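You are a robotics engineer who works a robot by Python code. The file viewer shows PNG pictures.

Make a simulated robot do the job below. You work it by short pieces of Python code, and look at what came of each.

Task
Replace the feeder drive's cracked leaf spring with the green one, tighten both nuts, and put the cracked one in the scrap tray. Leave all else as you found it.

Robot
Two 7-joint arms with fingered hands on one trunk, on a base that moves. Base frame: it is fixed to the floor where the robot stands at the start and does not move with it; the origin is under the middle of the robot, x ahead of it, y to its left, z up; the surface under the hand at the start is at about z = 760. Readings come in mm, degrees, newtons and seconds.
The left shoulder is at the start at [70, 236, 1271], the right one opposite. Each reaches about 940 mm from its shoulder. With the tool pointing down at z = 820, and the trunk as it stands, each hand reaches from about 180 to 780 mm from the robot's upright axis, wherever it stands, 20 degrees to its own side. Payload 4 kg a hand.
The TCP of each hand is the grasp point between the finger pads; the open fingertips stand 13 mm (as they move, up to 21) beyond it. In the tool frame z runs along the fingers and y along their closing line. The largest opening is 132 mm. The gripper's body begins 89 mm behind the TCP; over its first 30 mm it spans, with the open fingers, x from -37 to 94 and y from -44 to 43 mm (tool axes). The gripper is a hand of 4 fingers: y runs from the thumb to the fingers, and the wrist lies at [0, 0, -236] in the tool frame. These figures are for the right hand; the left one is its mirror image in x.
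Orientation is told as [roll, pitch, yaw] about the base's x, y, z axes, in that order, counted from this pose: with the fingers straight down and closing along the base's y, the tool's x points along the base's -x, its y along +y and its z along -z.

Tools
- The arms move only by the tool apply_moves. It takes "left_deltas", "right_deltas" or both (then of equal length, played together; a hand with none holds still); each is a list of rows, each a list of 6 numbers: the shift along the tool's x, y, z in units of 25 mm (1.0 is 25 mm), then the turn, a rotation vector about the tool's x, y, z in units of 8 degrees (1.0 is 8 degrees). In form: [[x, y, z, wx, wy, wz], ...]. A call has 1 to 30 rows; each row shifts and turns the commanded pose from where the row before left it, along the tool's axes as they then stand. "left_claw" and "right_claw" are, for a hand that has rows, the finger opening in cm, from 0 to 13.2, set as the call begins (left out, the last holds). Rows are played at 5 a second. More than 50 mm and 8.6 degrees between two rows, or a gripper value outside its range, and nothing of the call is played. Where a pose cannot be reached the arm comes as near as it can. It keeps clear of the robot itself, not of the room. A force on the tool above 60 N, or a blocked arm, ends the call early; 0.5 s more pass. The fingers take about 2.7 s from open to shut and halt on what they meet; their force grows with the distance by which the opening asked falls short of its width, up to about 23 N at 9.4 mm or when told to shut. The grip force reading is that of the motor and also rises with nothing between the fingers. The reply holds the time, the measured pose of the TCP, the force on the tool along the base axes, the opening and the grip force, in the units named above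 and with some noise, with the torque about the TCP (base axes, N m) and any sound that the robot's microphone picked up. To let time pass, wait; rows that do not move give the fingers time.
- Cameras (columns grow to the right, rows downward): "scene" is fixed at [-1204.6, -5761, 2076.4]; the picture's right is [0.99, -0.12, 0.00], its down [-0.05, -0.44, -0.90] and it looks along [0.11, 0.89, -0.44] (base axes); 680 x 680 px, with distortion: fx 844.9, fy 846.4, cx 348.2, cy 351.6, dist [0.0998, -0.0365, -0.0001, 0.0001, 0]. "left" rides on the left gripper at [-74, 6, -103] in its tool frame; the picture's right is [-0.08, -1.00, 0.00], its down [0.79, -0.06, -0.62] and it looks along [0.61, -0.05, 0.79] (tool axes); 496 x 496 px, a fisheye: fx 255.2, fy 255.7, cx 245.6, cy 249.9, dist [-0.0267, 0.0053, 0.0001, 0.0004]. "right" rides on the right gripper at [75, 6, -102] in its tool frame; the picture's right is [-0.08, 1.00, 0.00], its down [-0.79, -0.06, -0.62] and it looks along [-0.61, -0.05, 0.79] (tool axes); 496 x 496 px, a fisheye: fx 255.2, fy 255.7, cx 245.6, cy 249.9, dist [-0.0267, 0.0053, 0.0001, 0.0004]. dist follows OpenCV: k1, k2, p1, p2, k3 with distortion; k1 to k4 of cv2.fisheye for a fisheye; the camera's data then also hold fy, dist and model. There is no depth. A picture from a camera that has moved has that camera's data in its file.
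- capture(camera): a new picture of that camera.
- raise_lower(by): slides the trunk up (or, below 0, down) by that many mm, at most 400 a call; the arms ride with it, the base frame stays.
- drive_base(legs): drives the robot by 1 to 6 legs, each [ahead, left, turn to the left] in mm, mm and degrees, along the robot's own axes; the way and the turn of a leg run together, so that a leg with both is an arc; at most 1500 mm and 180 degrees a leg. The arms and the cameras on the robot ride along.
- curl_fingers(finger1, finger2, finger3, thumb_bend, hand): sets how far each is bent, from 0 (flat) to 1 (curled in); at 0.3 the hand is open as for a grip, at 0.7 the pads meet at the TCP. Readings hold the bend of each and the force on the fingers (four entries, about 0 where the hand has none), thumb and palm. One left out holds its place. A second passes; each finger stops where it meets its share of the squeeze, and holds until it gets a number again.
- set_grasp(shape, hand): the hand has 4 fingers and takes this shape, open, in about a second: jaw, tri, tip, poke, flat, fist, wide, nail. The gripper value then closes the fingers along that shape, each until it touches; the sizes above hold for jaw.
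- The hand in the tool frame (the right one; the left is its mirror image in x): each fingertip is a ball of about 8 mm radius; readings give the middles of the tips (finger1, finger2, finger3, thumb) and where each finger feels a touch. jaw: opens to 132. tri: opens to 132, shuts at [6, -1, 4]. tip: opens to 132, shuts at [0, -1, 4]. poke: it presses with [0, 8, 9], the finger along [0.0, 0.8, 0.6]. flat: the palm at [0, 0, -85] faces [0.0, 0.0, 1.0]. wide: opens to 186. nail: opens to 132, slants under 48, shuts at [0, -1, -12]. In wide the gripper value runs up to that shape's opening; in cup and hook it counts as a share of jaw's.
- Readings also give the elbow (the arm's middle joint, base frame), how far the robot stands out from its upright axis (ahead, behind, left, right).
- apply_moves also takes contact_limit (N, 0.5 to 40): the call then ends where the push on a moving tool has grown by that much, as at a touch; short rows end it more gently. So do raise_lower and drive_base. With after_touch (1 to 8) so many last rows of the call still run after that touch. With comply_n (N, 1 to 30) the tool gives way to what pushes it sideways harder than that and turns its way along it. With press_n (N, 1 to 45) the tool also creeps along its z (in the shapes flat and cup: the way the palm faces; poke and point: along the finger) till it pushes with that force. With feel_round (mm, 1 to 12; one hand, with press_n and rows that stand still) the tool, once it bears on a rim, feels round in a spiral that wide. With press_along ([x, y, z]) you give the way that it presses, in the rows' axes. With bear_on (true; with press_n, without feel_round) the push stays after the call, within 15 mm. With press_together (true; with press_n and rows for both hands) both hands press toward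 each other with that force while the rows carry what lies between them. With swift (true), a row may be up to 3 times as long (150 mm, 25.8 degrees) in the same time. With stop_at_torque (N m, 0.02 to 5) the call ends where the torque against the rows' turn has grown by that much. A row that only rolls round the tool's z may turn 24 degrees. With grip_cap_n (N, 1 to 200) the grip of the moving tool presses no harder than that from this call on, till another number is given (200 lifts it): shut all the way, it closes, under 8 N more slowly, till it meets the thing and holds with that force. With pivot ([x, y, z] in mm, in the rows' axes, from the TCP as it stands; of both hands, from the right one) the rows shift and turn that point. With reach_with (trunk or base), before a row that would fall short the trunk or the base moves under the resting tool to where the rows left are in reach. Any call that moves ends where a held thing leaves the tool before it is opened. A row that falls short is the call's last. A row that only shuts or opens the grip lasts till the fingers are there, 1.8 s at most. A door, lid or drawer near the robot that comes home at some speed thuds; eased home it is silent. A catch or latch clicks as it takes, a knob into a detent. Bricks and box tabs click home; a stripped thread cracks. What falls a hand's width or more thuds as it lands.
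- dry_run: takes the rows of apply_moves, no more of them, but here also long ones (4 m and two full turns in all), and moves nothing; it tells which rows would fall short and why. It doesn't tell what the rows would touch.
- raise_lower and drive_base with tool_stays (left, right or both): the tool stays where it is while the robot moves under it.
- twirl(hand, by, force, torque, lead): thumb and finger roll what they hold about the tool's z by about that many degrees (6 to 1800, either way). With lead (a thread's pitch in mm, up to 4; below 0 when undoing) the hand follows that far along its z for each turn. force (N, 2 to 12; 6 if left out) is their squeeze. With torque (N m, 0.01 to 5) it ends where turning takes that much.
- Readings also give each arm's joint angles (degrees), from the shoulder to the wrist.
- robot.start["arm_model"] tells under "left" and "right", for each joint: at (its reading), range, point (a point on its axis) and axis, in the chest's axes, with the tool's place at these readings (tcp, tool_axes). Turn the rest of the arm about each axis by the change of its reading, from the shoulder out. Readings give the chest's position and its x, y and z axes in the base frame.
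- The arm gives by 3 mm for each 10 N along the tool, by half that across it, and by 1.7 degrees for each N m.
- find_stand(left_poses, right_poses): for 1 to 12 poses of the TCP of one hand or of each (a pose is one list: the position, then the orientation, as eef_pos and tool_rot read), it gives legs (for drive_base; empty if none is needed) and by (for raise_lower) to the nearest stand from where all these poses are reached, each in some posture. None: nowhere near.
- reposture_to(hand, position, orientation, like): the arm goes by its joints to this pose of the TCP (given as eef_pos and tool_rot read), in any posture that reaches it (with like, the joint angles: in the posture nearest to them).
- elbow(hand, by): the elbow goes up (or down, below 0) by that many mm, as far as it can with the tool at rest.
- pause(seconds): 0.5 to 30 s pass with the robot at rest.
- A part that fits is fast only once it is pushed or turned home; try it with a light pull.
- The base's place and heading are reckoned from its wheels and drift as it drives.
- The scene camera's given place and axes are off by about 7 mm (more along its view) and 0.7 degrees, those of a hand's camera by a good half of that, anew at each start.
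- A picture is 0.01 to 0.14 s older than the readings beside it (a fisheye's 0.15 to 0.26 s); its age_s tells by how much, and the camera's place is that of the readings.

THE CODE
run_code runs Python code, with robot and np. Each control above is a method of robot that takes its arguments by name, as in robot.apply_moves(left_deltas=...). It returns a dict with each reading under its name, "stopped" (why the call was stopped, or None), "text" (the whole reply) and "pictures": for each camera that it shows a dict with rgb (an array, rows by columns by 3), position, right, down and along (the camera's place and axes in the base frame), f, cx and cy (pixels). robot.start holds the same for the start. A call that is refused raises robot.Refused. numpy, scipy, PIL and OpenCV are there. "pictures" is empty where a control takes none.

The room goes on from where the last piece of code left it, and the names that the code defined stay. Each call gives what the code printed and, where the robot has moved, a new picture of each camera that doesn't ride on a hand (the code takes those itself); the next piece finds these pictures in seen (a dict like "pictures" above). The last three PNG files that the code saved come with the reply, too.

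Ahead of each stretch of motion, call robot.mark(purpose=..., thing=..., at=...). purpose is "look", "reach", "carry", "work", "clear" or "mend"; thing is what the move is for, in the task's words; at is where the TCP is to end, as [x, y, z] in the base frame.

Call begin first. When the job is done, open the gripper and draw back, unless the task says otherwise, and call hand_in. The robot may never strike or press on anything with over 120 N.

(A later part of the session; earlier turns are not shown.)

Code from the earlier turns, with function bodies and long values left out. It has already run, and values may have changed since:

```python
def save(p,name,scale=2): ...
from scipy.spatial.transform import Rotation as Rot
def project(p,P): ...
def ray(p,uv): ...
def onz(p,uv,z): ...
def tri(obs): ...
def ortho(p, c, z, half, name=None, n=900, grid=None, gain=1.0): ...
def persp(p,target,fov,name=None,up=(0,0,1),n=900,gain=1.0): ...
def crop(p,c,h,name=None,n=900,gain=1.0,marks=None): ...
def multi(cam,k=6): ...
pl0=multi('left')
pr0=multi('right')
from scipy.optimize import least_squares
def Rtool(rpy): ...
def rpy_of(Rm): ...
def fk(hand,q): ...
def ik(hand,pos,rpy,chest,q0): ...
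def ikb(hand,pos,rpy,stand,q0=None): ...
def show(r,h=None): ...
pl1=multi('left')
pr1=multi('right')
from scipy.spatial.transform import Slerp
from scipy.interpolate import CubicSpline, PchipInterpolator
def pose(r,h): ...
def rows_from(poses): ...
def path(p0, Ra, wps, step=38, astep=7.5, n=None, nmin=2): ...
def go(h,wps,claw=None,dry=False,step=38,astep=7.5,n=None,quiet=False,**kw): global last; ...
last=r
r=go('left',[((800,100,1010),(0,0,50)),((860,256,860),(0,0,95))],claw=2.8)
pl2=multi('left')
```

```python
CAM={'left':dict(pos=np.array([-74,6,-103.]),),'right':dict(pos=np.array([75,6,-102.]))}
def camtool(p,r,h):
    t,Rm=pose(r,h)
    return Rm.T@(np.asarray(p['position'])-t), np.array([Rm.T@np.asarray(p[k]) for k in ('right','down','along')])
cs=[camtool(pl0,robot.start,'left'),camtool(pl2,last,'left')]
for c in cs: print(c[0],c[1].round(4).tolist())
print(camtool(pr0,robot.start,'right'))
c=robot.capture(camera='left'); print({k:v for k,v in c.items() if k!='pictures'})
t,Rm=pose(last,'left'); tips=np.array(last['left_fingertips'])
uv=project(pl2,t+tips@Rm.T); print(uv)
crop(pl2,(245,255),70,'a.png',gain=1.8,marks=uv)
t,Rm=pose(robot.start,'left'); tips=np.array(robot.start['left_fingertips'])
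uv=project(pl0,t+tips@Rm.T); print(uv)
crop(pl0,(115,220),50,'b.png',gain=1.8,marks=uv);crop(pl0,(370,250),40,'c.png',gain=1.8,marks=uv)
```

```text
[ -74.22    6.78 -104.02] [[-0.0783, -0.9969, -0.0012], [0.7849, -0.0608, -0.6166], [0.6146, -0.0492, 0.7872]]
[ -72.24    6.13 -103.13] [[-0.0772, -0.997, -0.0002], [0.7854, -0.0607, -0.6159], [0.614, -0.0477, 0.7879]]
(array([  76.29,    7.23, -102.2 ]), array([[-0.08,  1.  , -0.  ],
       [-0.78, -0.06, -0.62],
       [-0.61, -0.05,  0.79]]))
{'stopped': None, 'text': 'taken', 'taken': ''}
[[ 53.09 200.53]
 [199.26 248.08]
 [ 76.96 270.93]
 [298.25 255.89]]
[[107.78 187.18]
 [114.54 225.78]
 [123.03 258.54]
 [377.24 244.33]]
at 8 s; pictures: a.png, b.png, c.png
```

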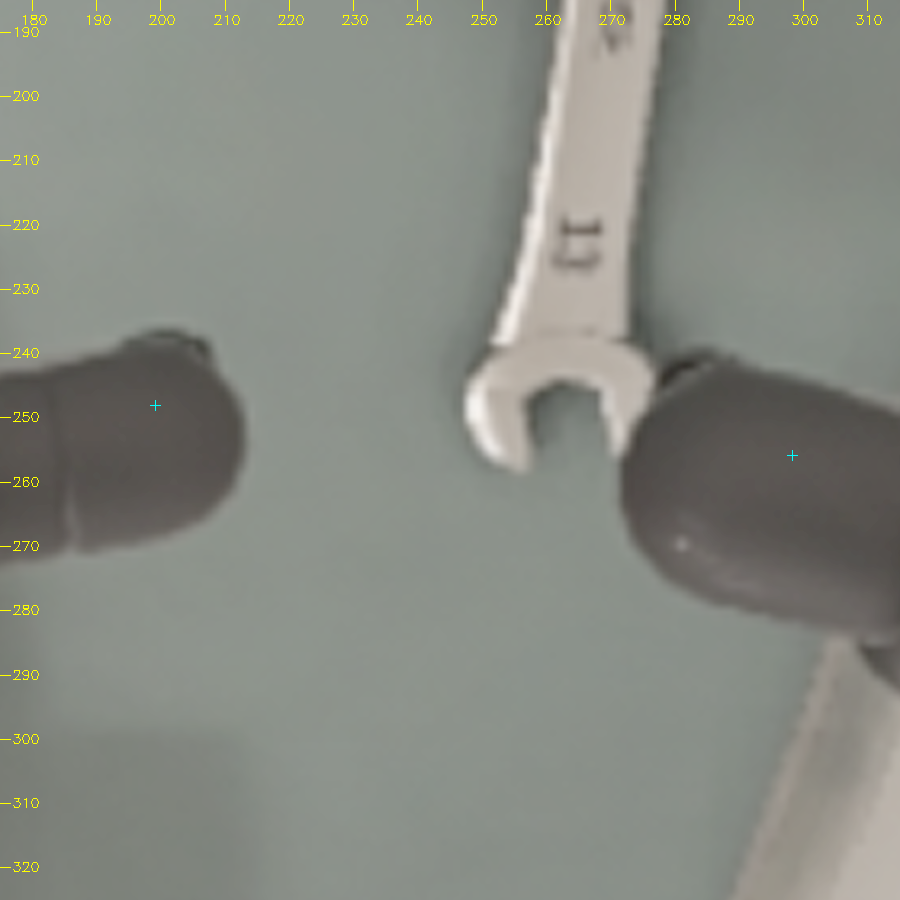

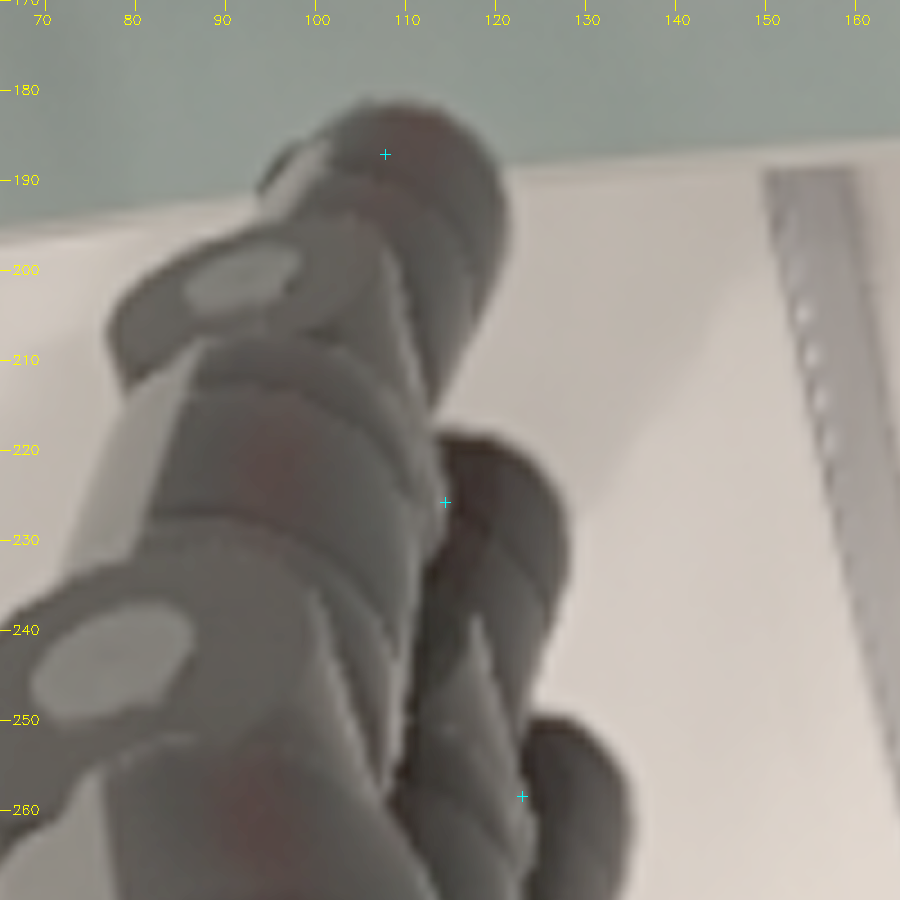

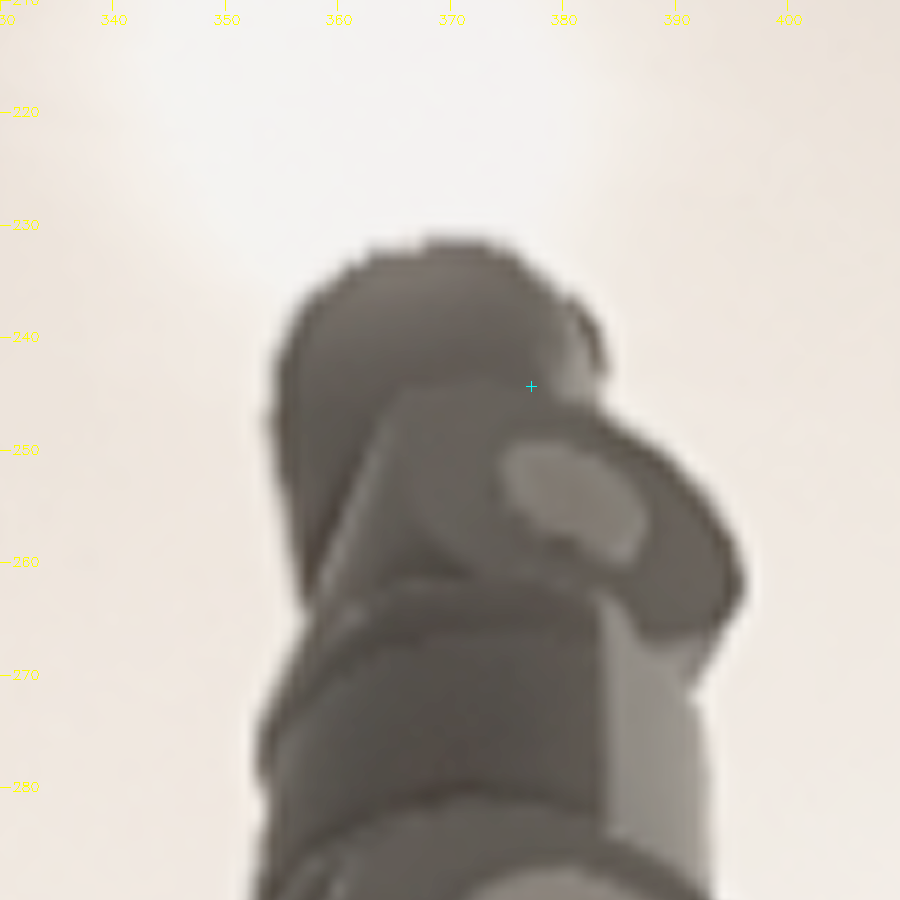

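```python
ps=[robot.capture(camera='left')['pictures']['left'] for _ in range(8)]
print(np.array([p['position'] for p in ps]))
print(np.array([p['along'] for p in ps])*1000)
crop(pl1,(186,45),40,'a.png',gain=1.3); crop(pl2,(232,343),45,'b.png',gain=1.3); crop(pl1,(55,68),40,'c.png',gain=1.3)
```

```text
[[850.1 330.3 963. ]
 [850.1 330.3 963. ]
 [850.1 330.3 963. ]
 [850.1 330.3 963. ]
 [850.1 330.3 963. ]
 [850.1 330.3 963. ]
 [850.1 330.3 963. ]
 [850.1 330.3 963. ]]
[[  99.6 -610.3 -785.9]
 [  99.6 -610.3 -785.9]
 [  99.6 -610.3 -785.9]
 [  99.6 -610.3 -785.9]
 [  99.6 -610.3 -785.9]
 [  99.6 -610.3 -785.9]
 [  99.6 -610.3 -785.9]
 [  99.6 -610.3 -785.9]]
at 8 s; pictures: a.png, b.png, c.png
```

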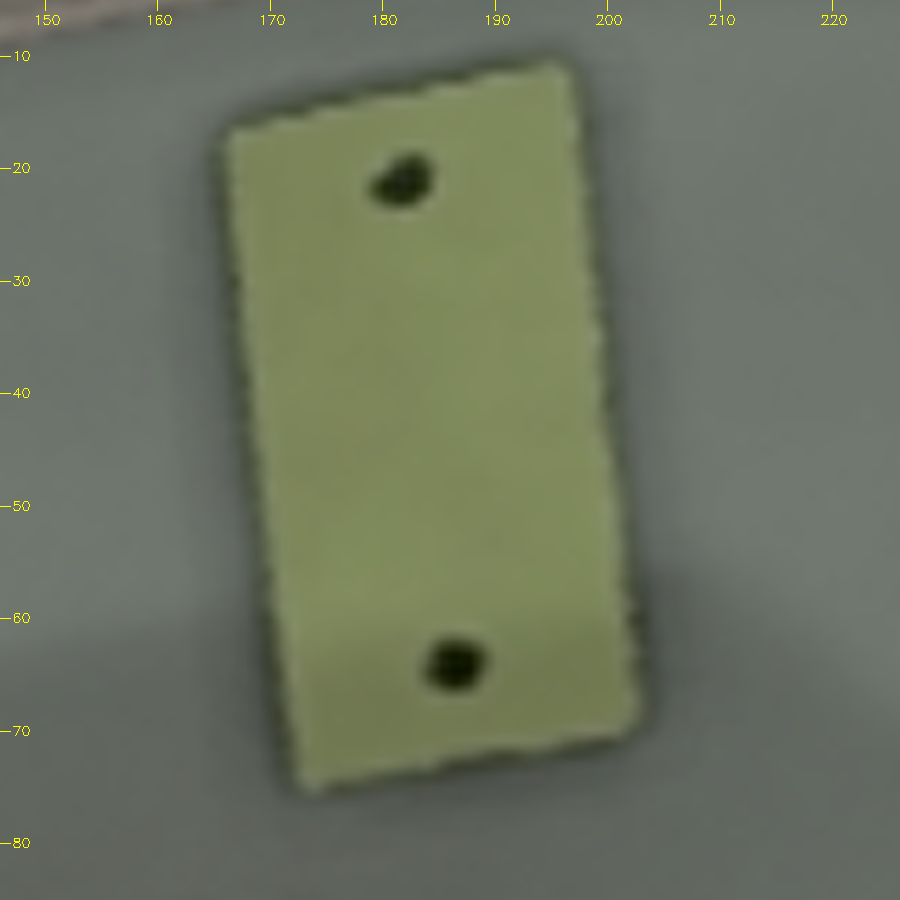

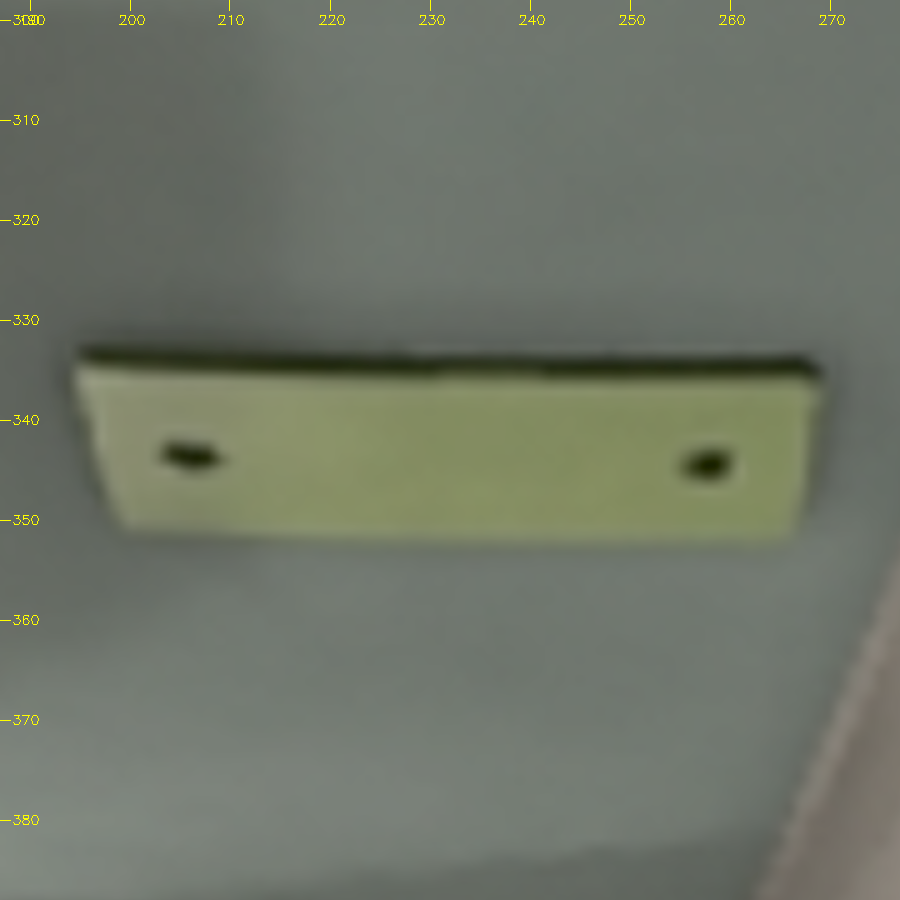

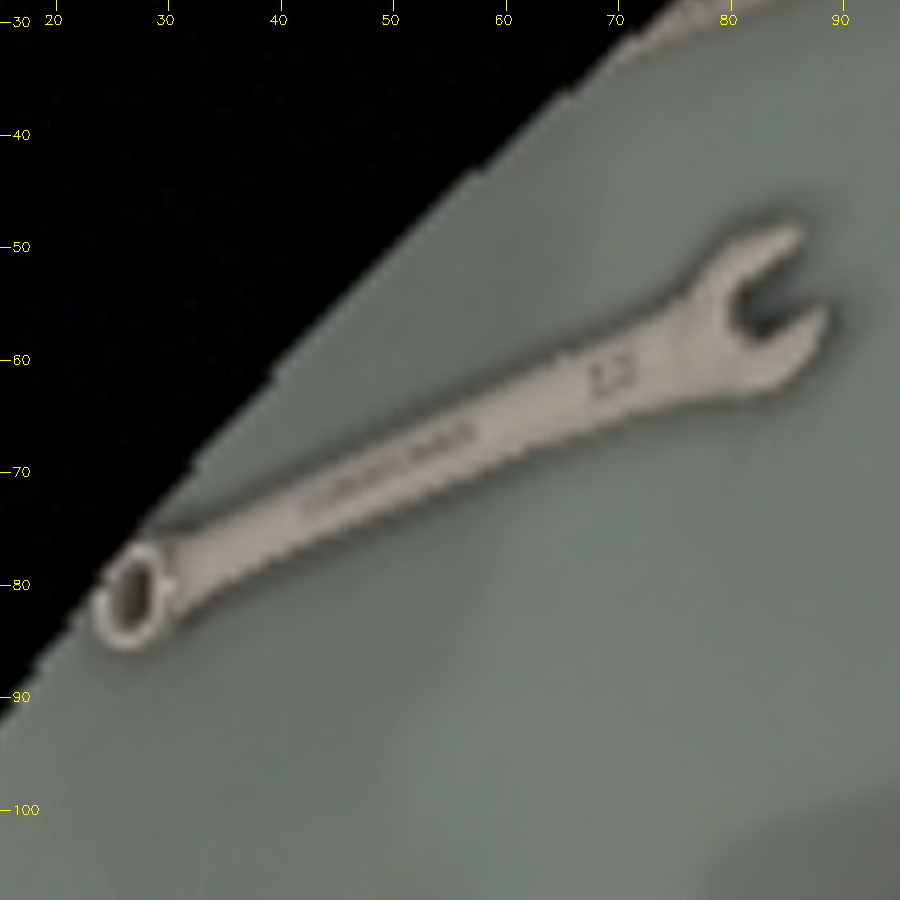

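```python
MOUNT={'left':[],'right':[]}
def addmount(p,r,h): MOUNT[h].append(camtool(p,r,h))
addmount(pl0,robot.start,'left'); addmount(pr0,robot.start,'right'); addmount(pl2,last,'left')
def mount(h):
    t=np.mean([m[0] for m in MOUNT[h]]+[CAM[h]['pos']]*3,0); A=np.mean([m[1] for m in MOUNT[h]],0)
    u,s,vt=np.linalg.svd(A); return t,u@vt
def tcp_of(p,h):
    p=p.get('raw',p)
    t,A=mount(h); C=np.array([p['right'],p['down'],p['along']]); u,s,vt=np.linalg.svd(C); C=u@vt
    Rm=C.T@A
    return np.asarray(p['position'])-Rm@t,Rm
CORR={'left':np.zeros(6),'right':np.zeros(6)}
def corr(p,h,c=None):
    p=p.get('raw',p); c=CORR[h] if c is None else c
    C=np.array([p['right'],p['down'],p['along']]); q=dict(p); q['raw']=p
    q['position']=np.asarray(p['position'])+C.T@c[:3]
    C2=Rot.from_rotvec(np.radians(c[3:])).as_matrix().T@C
    q['right'],q['down'],q['along']=C2
    return q
OBS={'left':[],'right':[]}; TIP={'left':[],'right':[]}
OBS['left']+=[(pl1,'gh1',(186.4,64.1)),(pl2,'gh1',(206,343.6)),(pl1,'gh2',(181.8,21.1)),(pl2,'gh2',(257.7,344.5)),
 (pl1,'gc1',(172.5,75.8)),(pl2,'gc1',(194.3,334.3)),(pl1,'gc2',(165.6,16.6)),(pl2,'gc2',(269.3,336.0)),(pl1,'gc3',(196.5,10.2)),(pl2,'gc3',(266.5,352.3)),(pl1,'gc4',(203.3,70)),(pl2,'gc4',(199,351)),
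 (pl1,'ring',(27.0,80.9)),(pl2,'ring',(284.4,91.9)),(pl1,'13',(69.5,61.5)),(pl2,'13',(264.7,223.3))]
TIP['left']+=[(pl2,(0,21.9,-11.2),(197.3,254)),(pl2,(0,-24.2,-12.0),(290.5,260.5))]
def ba(h,sig=0.35,sigtip=3.0,zfix={},verbose=True):
    ob=OBS[h]; names=sorted({o[1] for o in ob})
    X0=[]
    for n in names:
        oo=[(corr(p,h),uv) for p,m,uv in ob if m==n]
        X0.append(tri(oo)[0])
    def f(x):
        c=x[:6]; X=dict(zip(names,x[6:].reshape(-1,3))); res=[c[:3]/2.5,c[3:]/0.3]; cache={}
        for p,n,uv in ob:
            if id(p) not in cache: cache[id(p)]=corr(p,h,c)
            res.append((project(cache[id(p)],X[n])[0]-uv)/sig)
        for p,tp,uv in TIP[h]:
            t,Rm=tcp_of(p,h); res.append((project(corr(p,h,c),t+Rm@np.array(tp))[0]-uv)/sigtip)
        for n,(z,s) in zfix.items(): res.append([(X[n][2]-z)/s])
        return np.concatenate(res)
    s=least_squares(f,np.r_[CORR[h],np.ravel(X0)],loss='soft_l1')
    CORR[h]=s.x[:6]; X=dict(zip(names,s.x[6:].reshape(-1,3)))
    cov=np.linalg.inv(s.jac.T@s.jac)
    if verbose:
        print('corr',CORR[h],'sd',np.sqrt(np.diag(cov))[:6],'rms px',np.sqrt(np.mean(s.fun[6:6+2*len(ob)]**2))*sig)
        for n in names: print('  ',n,X[n],np.array([np.linalg.norm(project(corr(p,h),X[n])[0]-uv) for p,m,uv in ob if m==n]))
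        print('  tips',s.fun[6+2*len(ob):6+2*len(ob)+2*len(TIP[h])]*sigtip)
    return X
X=ba('left'); print(tcp_of(pl2,'left')[0],rpy_of(tcp_of(pl2,'left')[1]))
ortho(corr(pl2,'left'),(880,255),765,100,'a.png',grid=10)
```

```text
corr [ 1.87 -2.08 -5.34 -0.07  0.04  0.43] sd [1.21 1.1  3.51 0.21 0.26 0.47] rms px 0.09436565742459553
   13 [889.06 213.97 766.59] [0.02 0.01]
   gc1 [827.44  10.84 764.15] [0.3  0.23]
   gc2 [936.59  26.86 764.65] [0.1  0.07]
   gc3 [943.81 -22.66 764.94] [0.12 0.1 ]
   gc4 [835.34 -39.46 764.44] [0.17 0.16]
   gh1 [846.15 -11.77 764.58] [0.05 0.04]
   gh2 [924.89  -0.35 764.31] [0.16 0.13]
   ring [880.78 332.48 769.44] [0.04 0.01]
  tips [0.12 0.62 1.03 0.07]
[862.39 257.09 859.97] [ 0.23  0.17 95.07]
at 8 s; pictures: a.png
```

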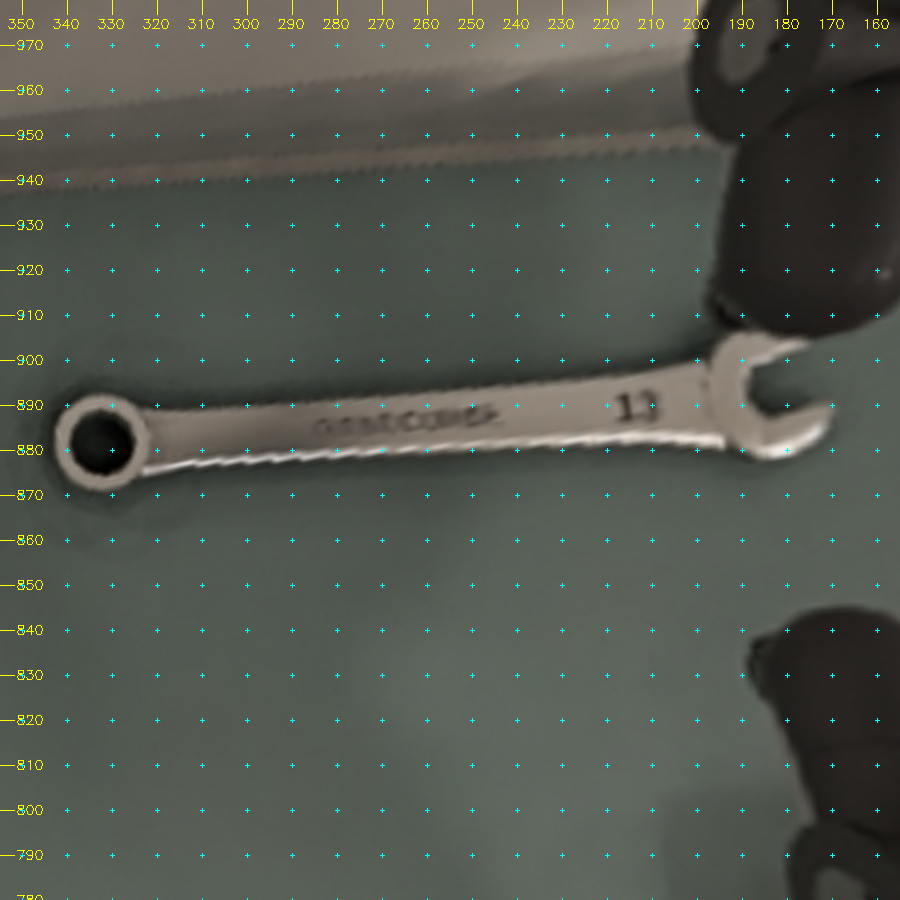

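```python
def cap(h):
    return corr(robot.capture(camera=h)['pictures'][h],h)
def cur(h): return tcp_of(cap(h),h)
def shot(h,k=4):
    p=multi(h,k); addmount(p,last,h); return corr(p,h)
def go(h,wps,claw=None,dry=False,step=38,astep=7.5,n=None,quiet=False,tail=0,**kw):
    global last
    p0,Ra=cur(h); rows=path(p0,Ra,wps,step,astep,n)+[[0.]*6]*tail
    if dry:
        d=robot.dry_run(**{h+'_deltas':rows}); print(len(rows),'rows',d['text']); return d
    a={h+'_deltas':rows}
    if claw is not None: a[h+'_claw']=claw
    r=robot.apply_moves(**a,**kw); last=r
    if not quiet:
        show(r,h); t,Rm=cur(h); print('   cur',t,rpy_of(Rm))
    return r
SP0=np.array([886.7,247.7]); SPyaw=94.0
robot.mark(purpose='reach',thing='spanner',at=[886.7,247.7,763])
go('left',[((886.5,247.7,779),(0,0,SPyaw))],dry=True)
r=go('left',[((886.5,247.7,779),(0,0,SPyaw))],claw=2.4,step=15,contact_limit=5)
print(r['stands out'])
pl3=shot('left'); save(pl3,'l.png'); ortho(pl3,(885,270),766,80,'a.png',grid=10)
```

```text
5 rows every row is in reach
left fingertips at the last pose, as now bent (base frame): [[783.0, 262.0, 788.0], [862.0, 245.0, 789.0], [786.0, 217.0, 788.0], [908.0, 248.0, 791.0]]
t 11.5 stopped None base [252.2, -103.9, -0.1] chest [257.0, -108.3, 1271.6]
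left [884.3, 246.2, 779.0] [0.1, 0.0, 94.3] F [-0.4, -0.4, -0.4] M [0.04, -0.02, 0.0] gap 23.3 grip 0.0 nail
   q [86.5, 31.2, -125.5, 56.6, -55.9, 16.8, -54.2] ff [0.0, 0.0, 0.1, 0.0, 0.0, 0.0] tips [[-23.3, 98.3, -8.1], [0.0, 19.7, -11.0], [23.4, 98.5, -8.5], [-0.9, -22.2, -12.5]]
   >> left joints allow a turn about the tool's z of: [130.0, -260.0]
   cur [885.55 246.72 779.68] [ 0.1   0.02 94.26]
[707.0, 288.0, 472.0, 594.0]
at 12 s; pictures: scene, l.png, a.png
```

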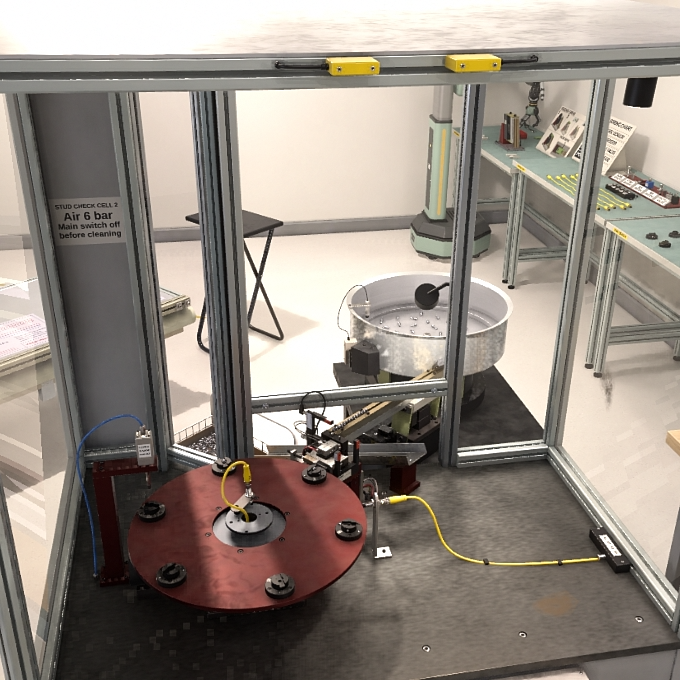

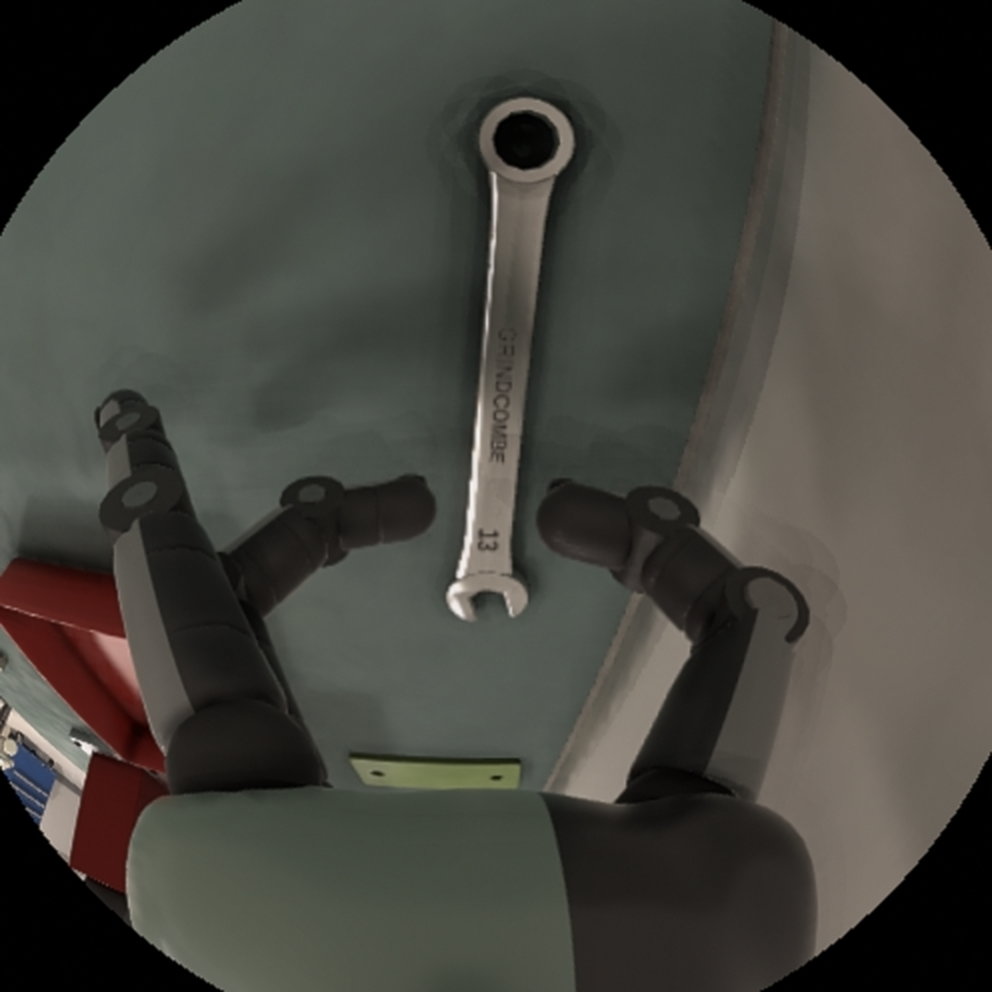

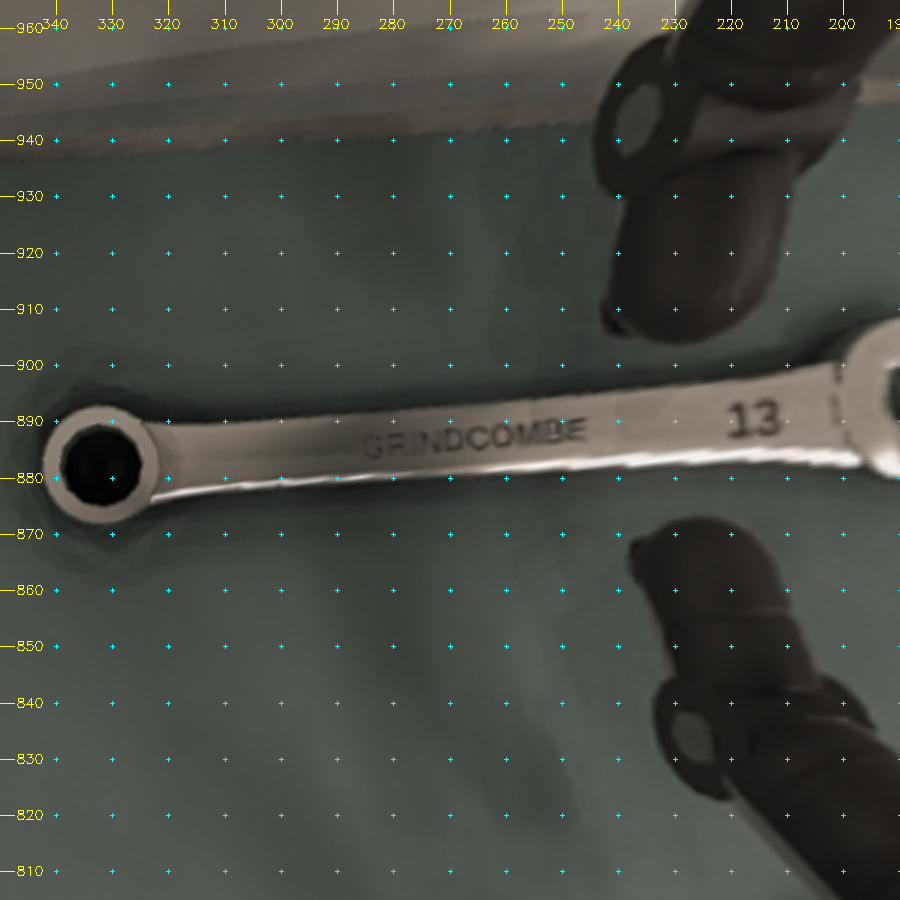

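```python
from scipy.ndimage import map_coordinates
def gray(p): return p['rgb'].astype(float).mean(2)
def edge_polar(p,c,Rm,r0,r1,sign,n=180,g=None,dr=0.05):
    # sample rays in plane through c with axes Rm[:,0],Rm[:,1]; return radius of strongest edge
    g=gray(p) if g is None else g
    a=np.arange(n)*2*np.pi/n; rr=np.arange(r0,r1,dr)
    P=np.asarray(c)+rr[None,:,None]*(np.cos(a)[:,None,None]*Rm[:,0]+np.sin(a)[:,None,None]*Rm[:,1])
    uv=project(p,P.reshape(-1,3)); v=map_coordinates(g,[uv[:,1],uv[:,0]],order=3).reshape(n,-1)
    d=np.gradient(v,axis=1)*sign; i=d.argmax(1)
    return a,rr[i],d.max(1)/dr
def circfit(p,c,Rm,r0,r1,sign,it=4,mask=None,g=None):
    c=np.array(c,float)
    for _ in range(it):
        a,r_,w=edge_polar(p,c,Rm,r0,r1,sign,g=g)
        m=np.ones(len(a),bool) if mask is None else mask(np.degrees(a))
        A=np.c_[np.ones(len(a)),np.cos(a),np.sin(a)][m]
        s=least_squares(lambda x:A@x-r_[m],[r_[m].mean(),0,0],loss='soft_l1',f_scale=0.15).x
        c=c+s[1]*Rm[:,0]+s[2]*Rm[:,1]
    return c,s[0],(a,r_,w)
I3=np.eye(3)
c,rad,(a,r_,w)=circfit(pl3,(881.5,332,769.4),I3,5.5,8.6,1); print(c,rad,project(pl3,c))
h12=np.mean((r_-rad)*np.exp(12j*a))*2; print('12pt amp',abs(h12),'corner at',np.degrees(np.angle(h12))/12)
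OBS['left']+=[(pl3,'ring',tuple(project(pl3,c)[0]))]
crop(pl3,(263,70),30,'a.png',gain=1.5); crop(pl3,(243,275),40,'b.png',gain=1.3); crop(pl3,(218,385),50,'c.png',gain=1.3)
```

```text
[882.04 331.85 769.4 ] 7.050028485173393 [[262.78  69.46]]
12pt amp 0.07966637918229205 corner at 4.765628365425227
at 12 s; pictures: a.png, b.png, c.png
```

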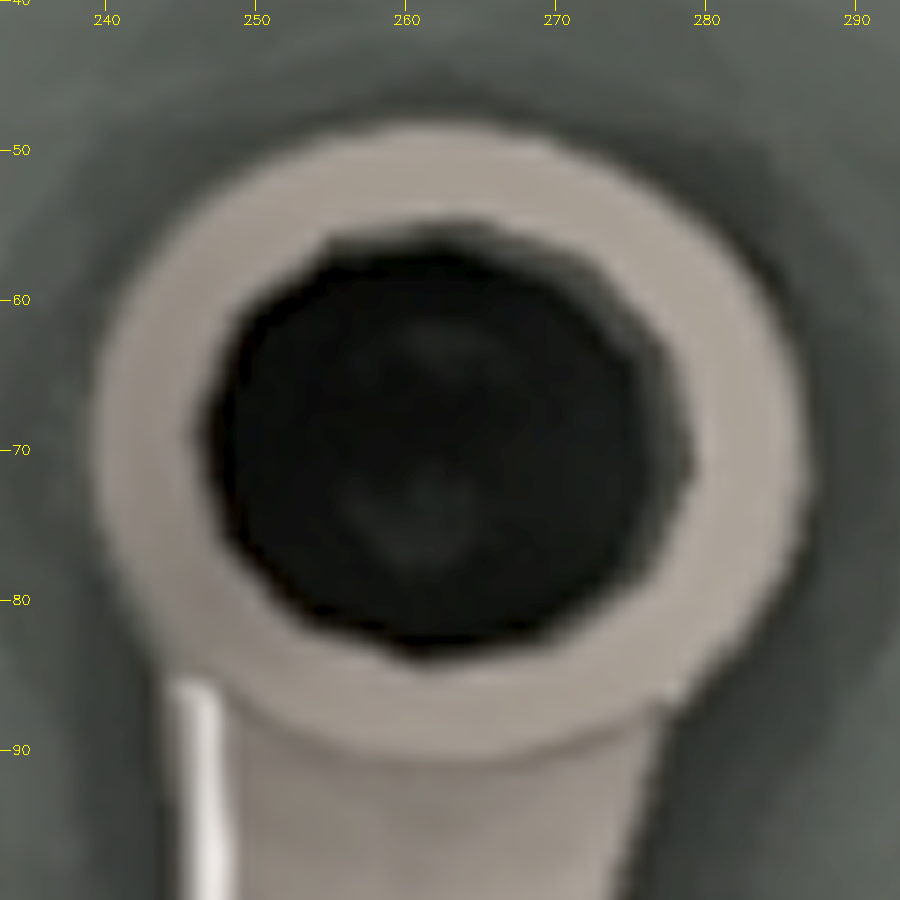

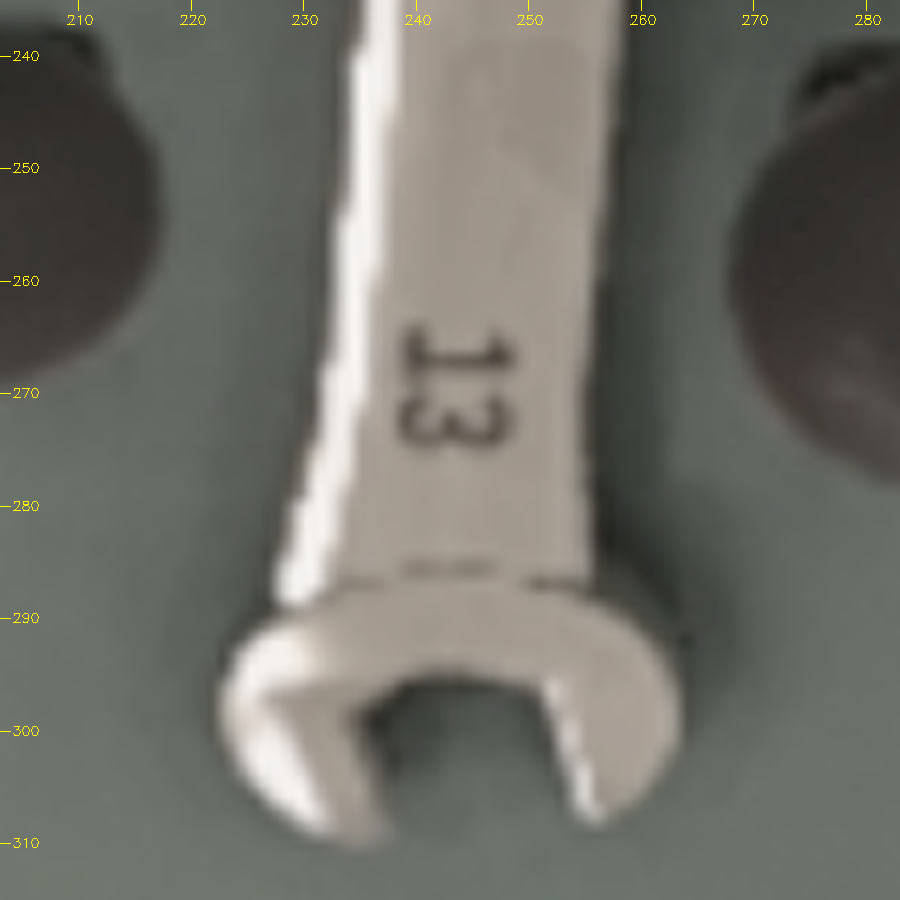

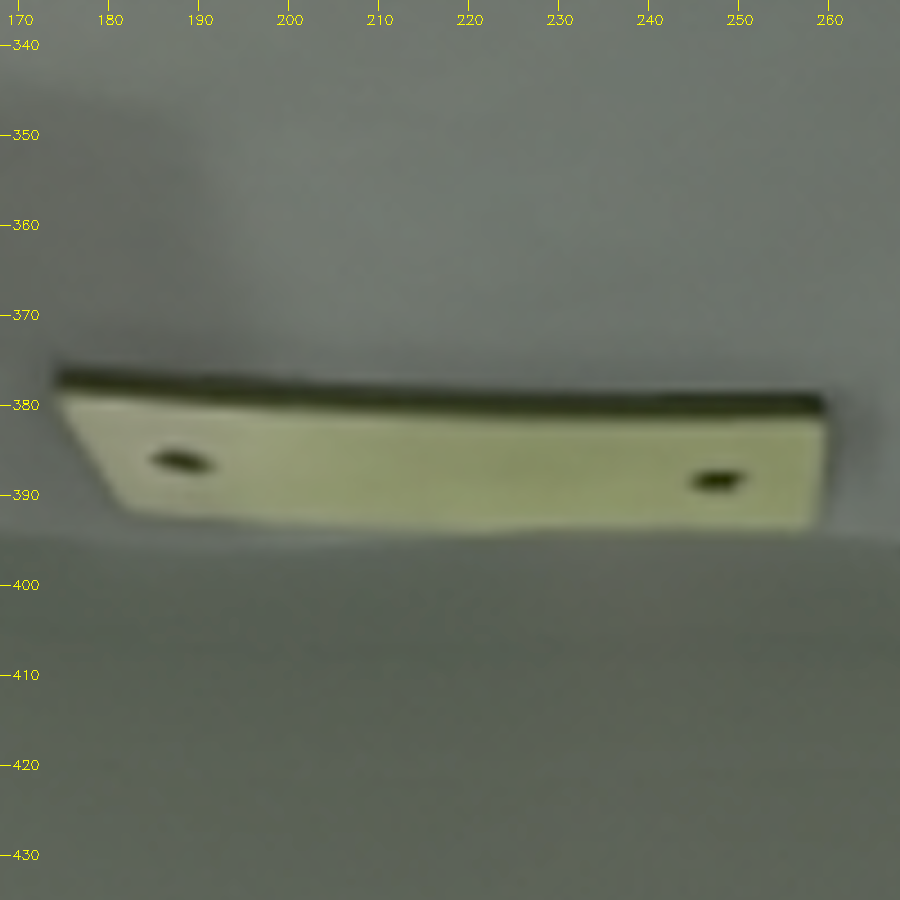

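```python
OBS['left']+=[(pl3,'13',(243.5,269.8)),(pl3,'gh1',(188.3,386.3)),(pl3,'gh2',(247.6,388.4)),(pl3,'gc1',(174,378.6)),(pl3,'gc2',(259.7,381.6))]
X=ba('left')
u=(X['13']-X['ring'])[:2]; u/=np.linalg.norm(u); G=X['ring'][:2]+85*u; SPyaw=np.degrees(np.arctan2(-u[1],-u[0])); print(G,SPyaw)
SP0=G.copy(); RING0=X['ring'].copy()
Z=[[0.]*6]
def do(h,rows,quiet=False,claw=None,**kw):
    global last
    a={h+'_deltas':[[float(x) for x in r_] for r_ in rows]}
    if claw is not None: a[h+'_claw']=claw
    r=robot.apply_moves(**a,**kw); last=r
    if not quiet:
        show(r,h); t,Rm=cur(h); print('   cur',t,rpy_of(Rm))
    return r
r=go('left',[((G[0]-0.3,G[1],764.5),(0,0,SPyaw))],step=6,contact_limit=4)
r=do('left',Z*6,press_n=3)
pl4=shot('left'); save(pl4,'l.png')
```

```text
corr [ 2.19 -2.18 -9.67  0.02  0.59  0.6 ] sd [1.53 1.13 4.33 0.16 0.26 0.43] rms px 0.1908136567978889
   13 [892.66 213.33 762.89] [0.2  0.1  0.11]
   gc1 [830.66   7.85 762.21] [0.21 0.25 0.65]
   gc2 [940.97  24.35 763.22] [0.07 0.31 0.28]
   gc3 [948.48 -25.55 764.26] [0.02 0.02]
   gc4 [838.58 -42.83 762.88] [0.07 0.06]
   gh1 [849.49 -14.84 762.48] [0.25 0.42 0.27]
   gh2 [929.48  -3.09 762.9 ] [0.06 0.33 0.25]
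   ring [883.78 335.69 762.19] [0.07 0.55 0.2 ]
  tips [-1.71  1.13 -3.98  0.1 ]
[889.93 250.91] 94.15301081028205
t 12.9 stopped None base [252.2, -103.9, -0.1] chest [257.8, -109.1, 1265.2]
left [889.0, 249.6, 762.5] [0.1, 0.0, 93.8] F [0.7, 0.1, -0.3] M [0.04, 0.01, 0.0] gap 23.3 grip 0.0 nail
   q [84.1, 29.7, -124.3, 52.2, -56.1, 17.4, -56.8] ff [0.0, 0.0, 0.0, 0.0, 0.0, 0.0] tips [[-23.3, 98.3, -8.1], [0.0, 19.7, -11.0], [23.4, 98.5, -8.5], [-0.9, -22.2, -12.5]]
   >> left joints allow a turn about the tool's z of: [130.0, -260.0]
   cur [889.69 250.48 764.05] [ 0.11  0.   93.84]
t 14.6 stopped None base [252.2, -103.9, -0.1] chest [257.4, -108.9, 1265.2]
left [890.9, 249.9, 757.2] [-0.4, 0.1, 93.9] F [1.1, 0.0, 1.1] M [0.01, 0.04, -0.04] gap 24.7 grip 0.1 nail
   q [83.4, 29.6, -124.3, 51.7, -55.3, 17.1, -56.8] ff [0.6, 0.0, 0.1, 0.1, 0.6, 0.0] tips [[-22.8, 100.8, -10.2], [0.0, 19.7, -11.0], [23.3, 102.0, -12.0], [-0.9, -22.2, -12.5]]
   >> left joints allow a turn about the tool's z of: [130.0, -260.0]
   cur [889.22 250.24 758.21] [-0.24  0.1  93.83]
at 15 s; pictures: scene, l.png
```

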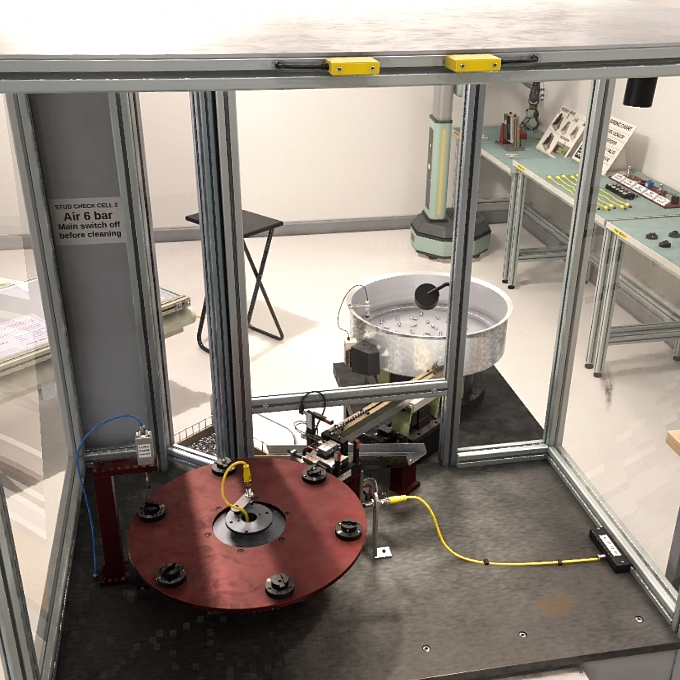

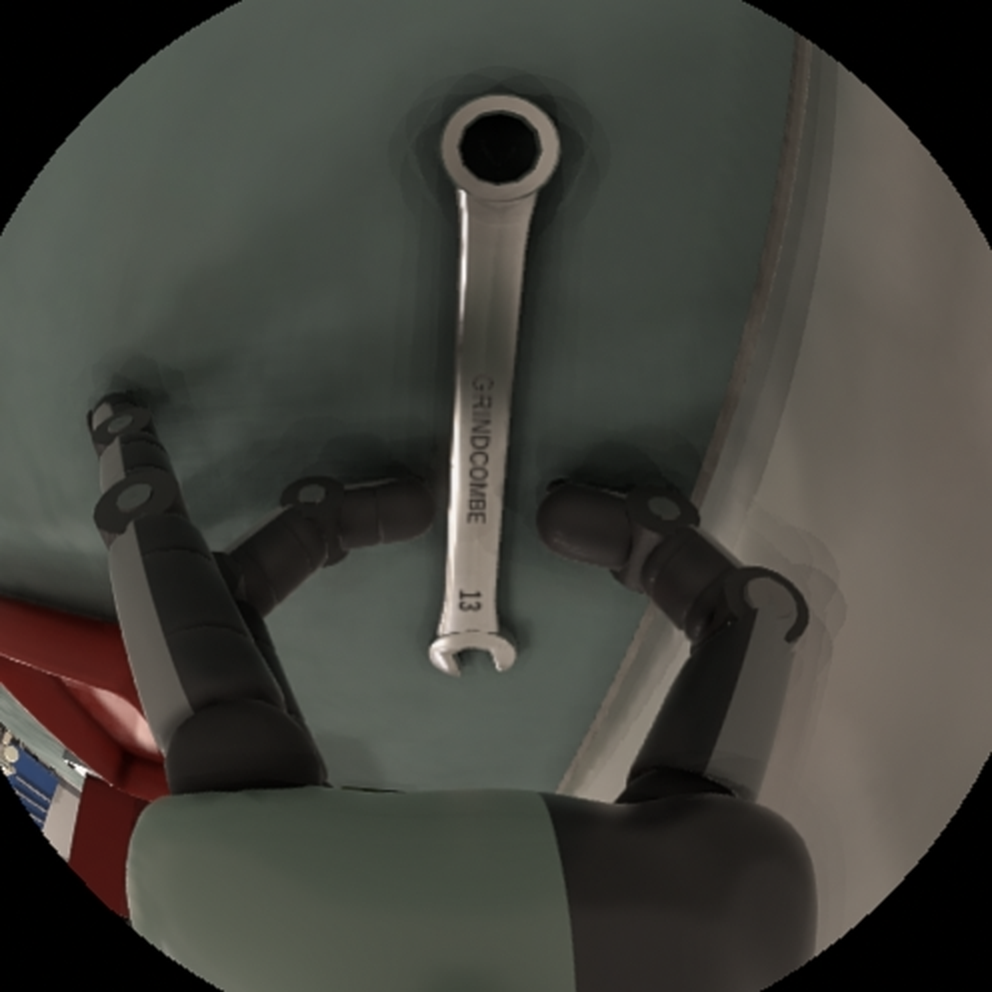

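```python
CORR['left']=np.array([1.87,-2.08,-4.5,-0.07,0.04,0.43])
r=do('left',Z*3,press_n=3)
r=do('left',Z*10,claw=0,press_n=3,grip_cap_n=5)
pl5=shot('left'); save(pl5,'l.png'); crop(pl5,(243,250),50,'a.png',gain=1.8)
```

```text
t 15.5 stopped None base [252.2, -103.9, -0.1] chest [257.4, -108.2, 1265.3]
left [890.0, 249.7, 756.6] [-0.5, 0.1, 93.7] F [1.0, 0.8, 5.1] M [-0.03, 0.01, 0.01] gap 24.8 grip 0.1 nail
   q [83.3, 29.6, -124.2, 51.7, -55.1, 17.0, -56.8] ff [0.0, 2.2, 0.3, 0.0, 2.5, 0.1] tips [[-23.1, 102.6, -11.6], [0.0, 19.7, -11.0], [22.8, 101.6, -11.4], [-0.3, -21.6, -12.9]]
   >> left joints allow a turn about the tool's z of: [130.0, -270.0]
   cur [891.26 249.49 756.12] [-0.4   0.05 93.82]
t 17.9 stopped None base [252.2, -103.9, -0.1] chest [256.9, -108.3, 1265.2]
left [886.8, 249.6, 758.1] [0.5, 0.1, 93.9] F [-3.8, -1.1, 3.7] M [-0.05, 0.49, 0.04] gap 7.3 grip 4.8 nail
   q [83.4, 29.0, -124.5, 50.8, -56.1, 18.1, -57.1] ff [2.2, 4.2, 3.1, 0.0, 4.7, 0.1] tips [[-23.2, 95.9, -7.2], [0.0, 10.8, -9.9], [23.1, 95.3, -6.9], [-0.2, -14.7, -12.4]]
   >> left joints allow a turn about the tool's z of: [130.0, -260.0]
   cur [887.73 249.67 759.5 ] [ 0.46  0.03 93.99]
at 18 s; pictures: scene, l.png, a.png
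```

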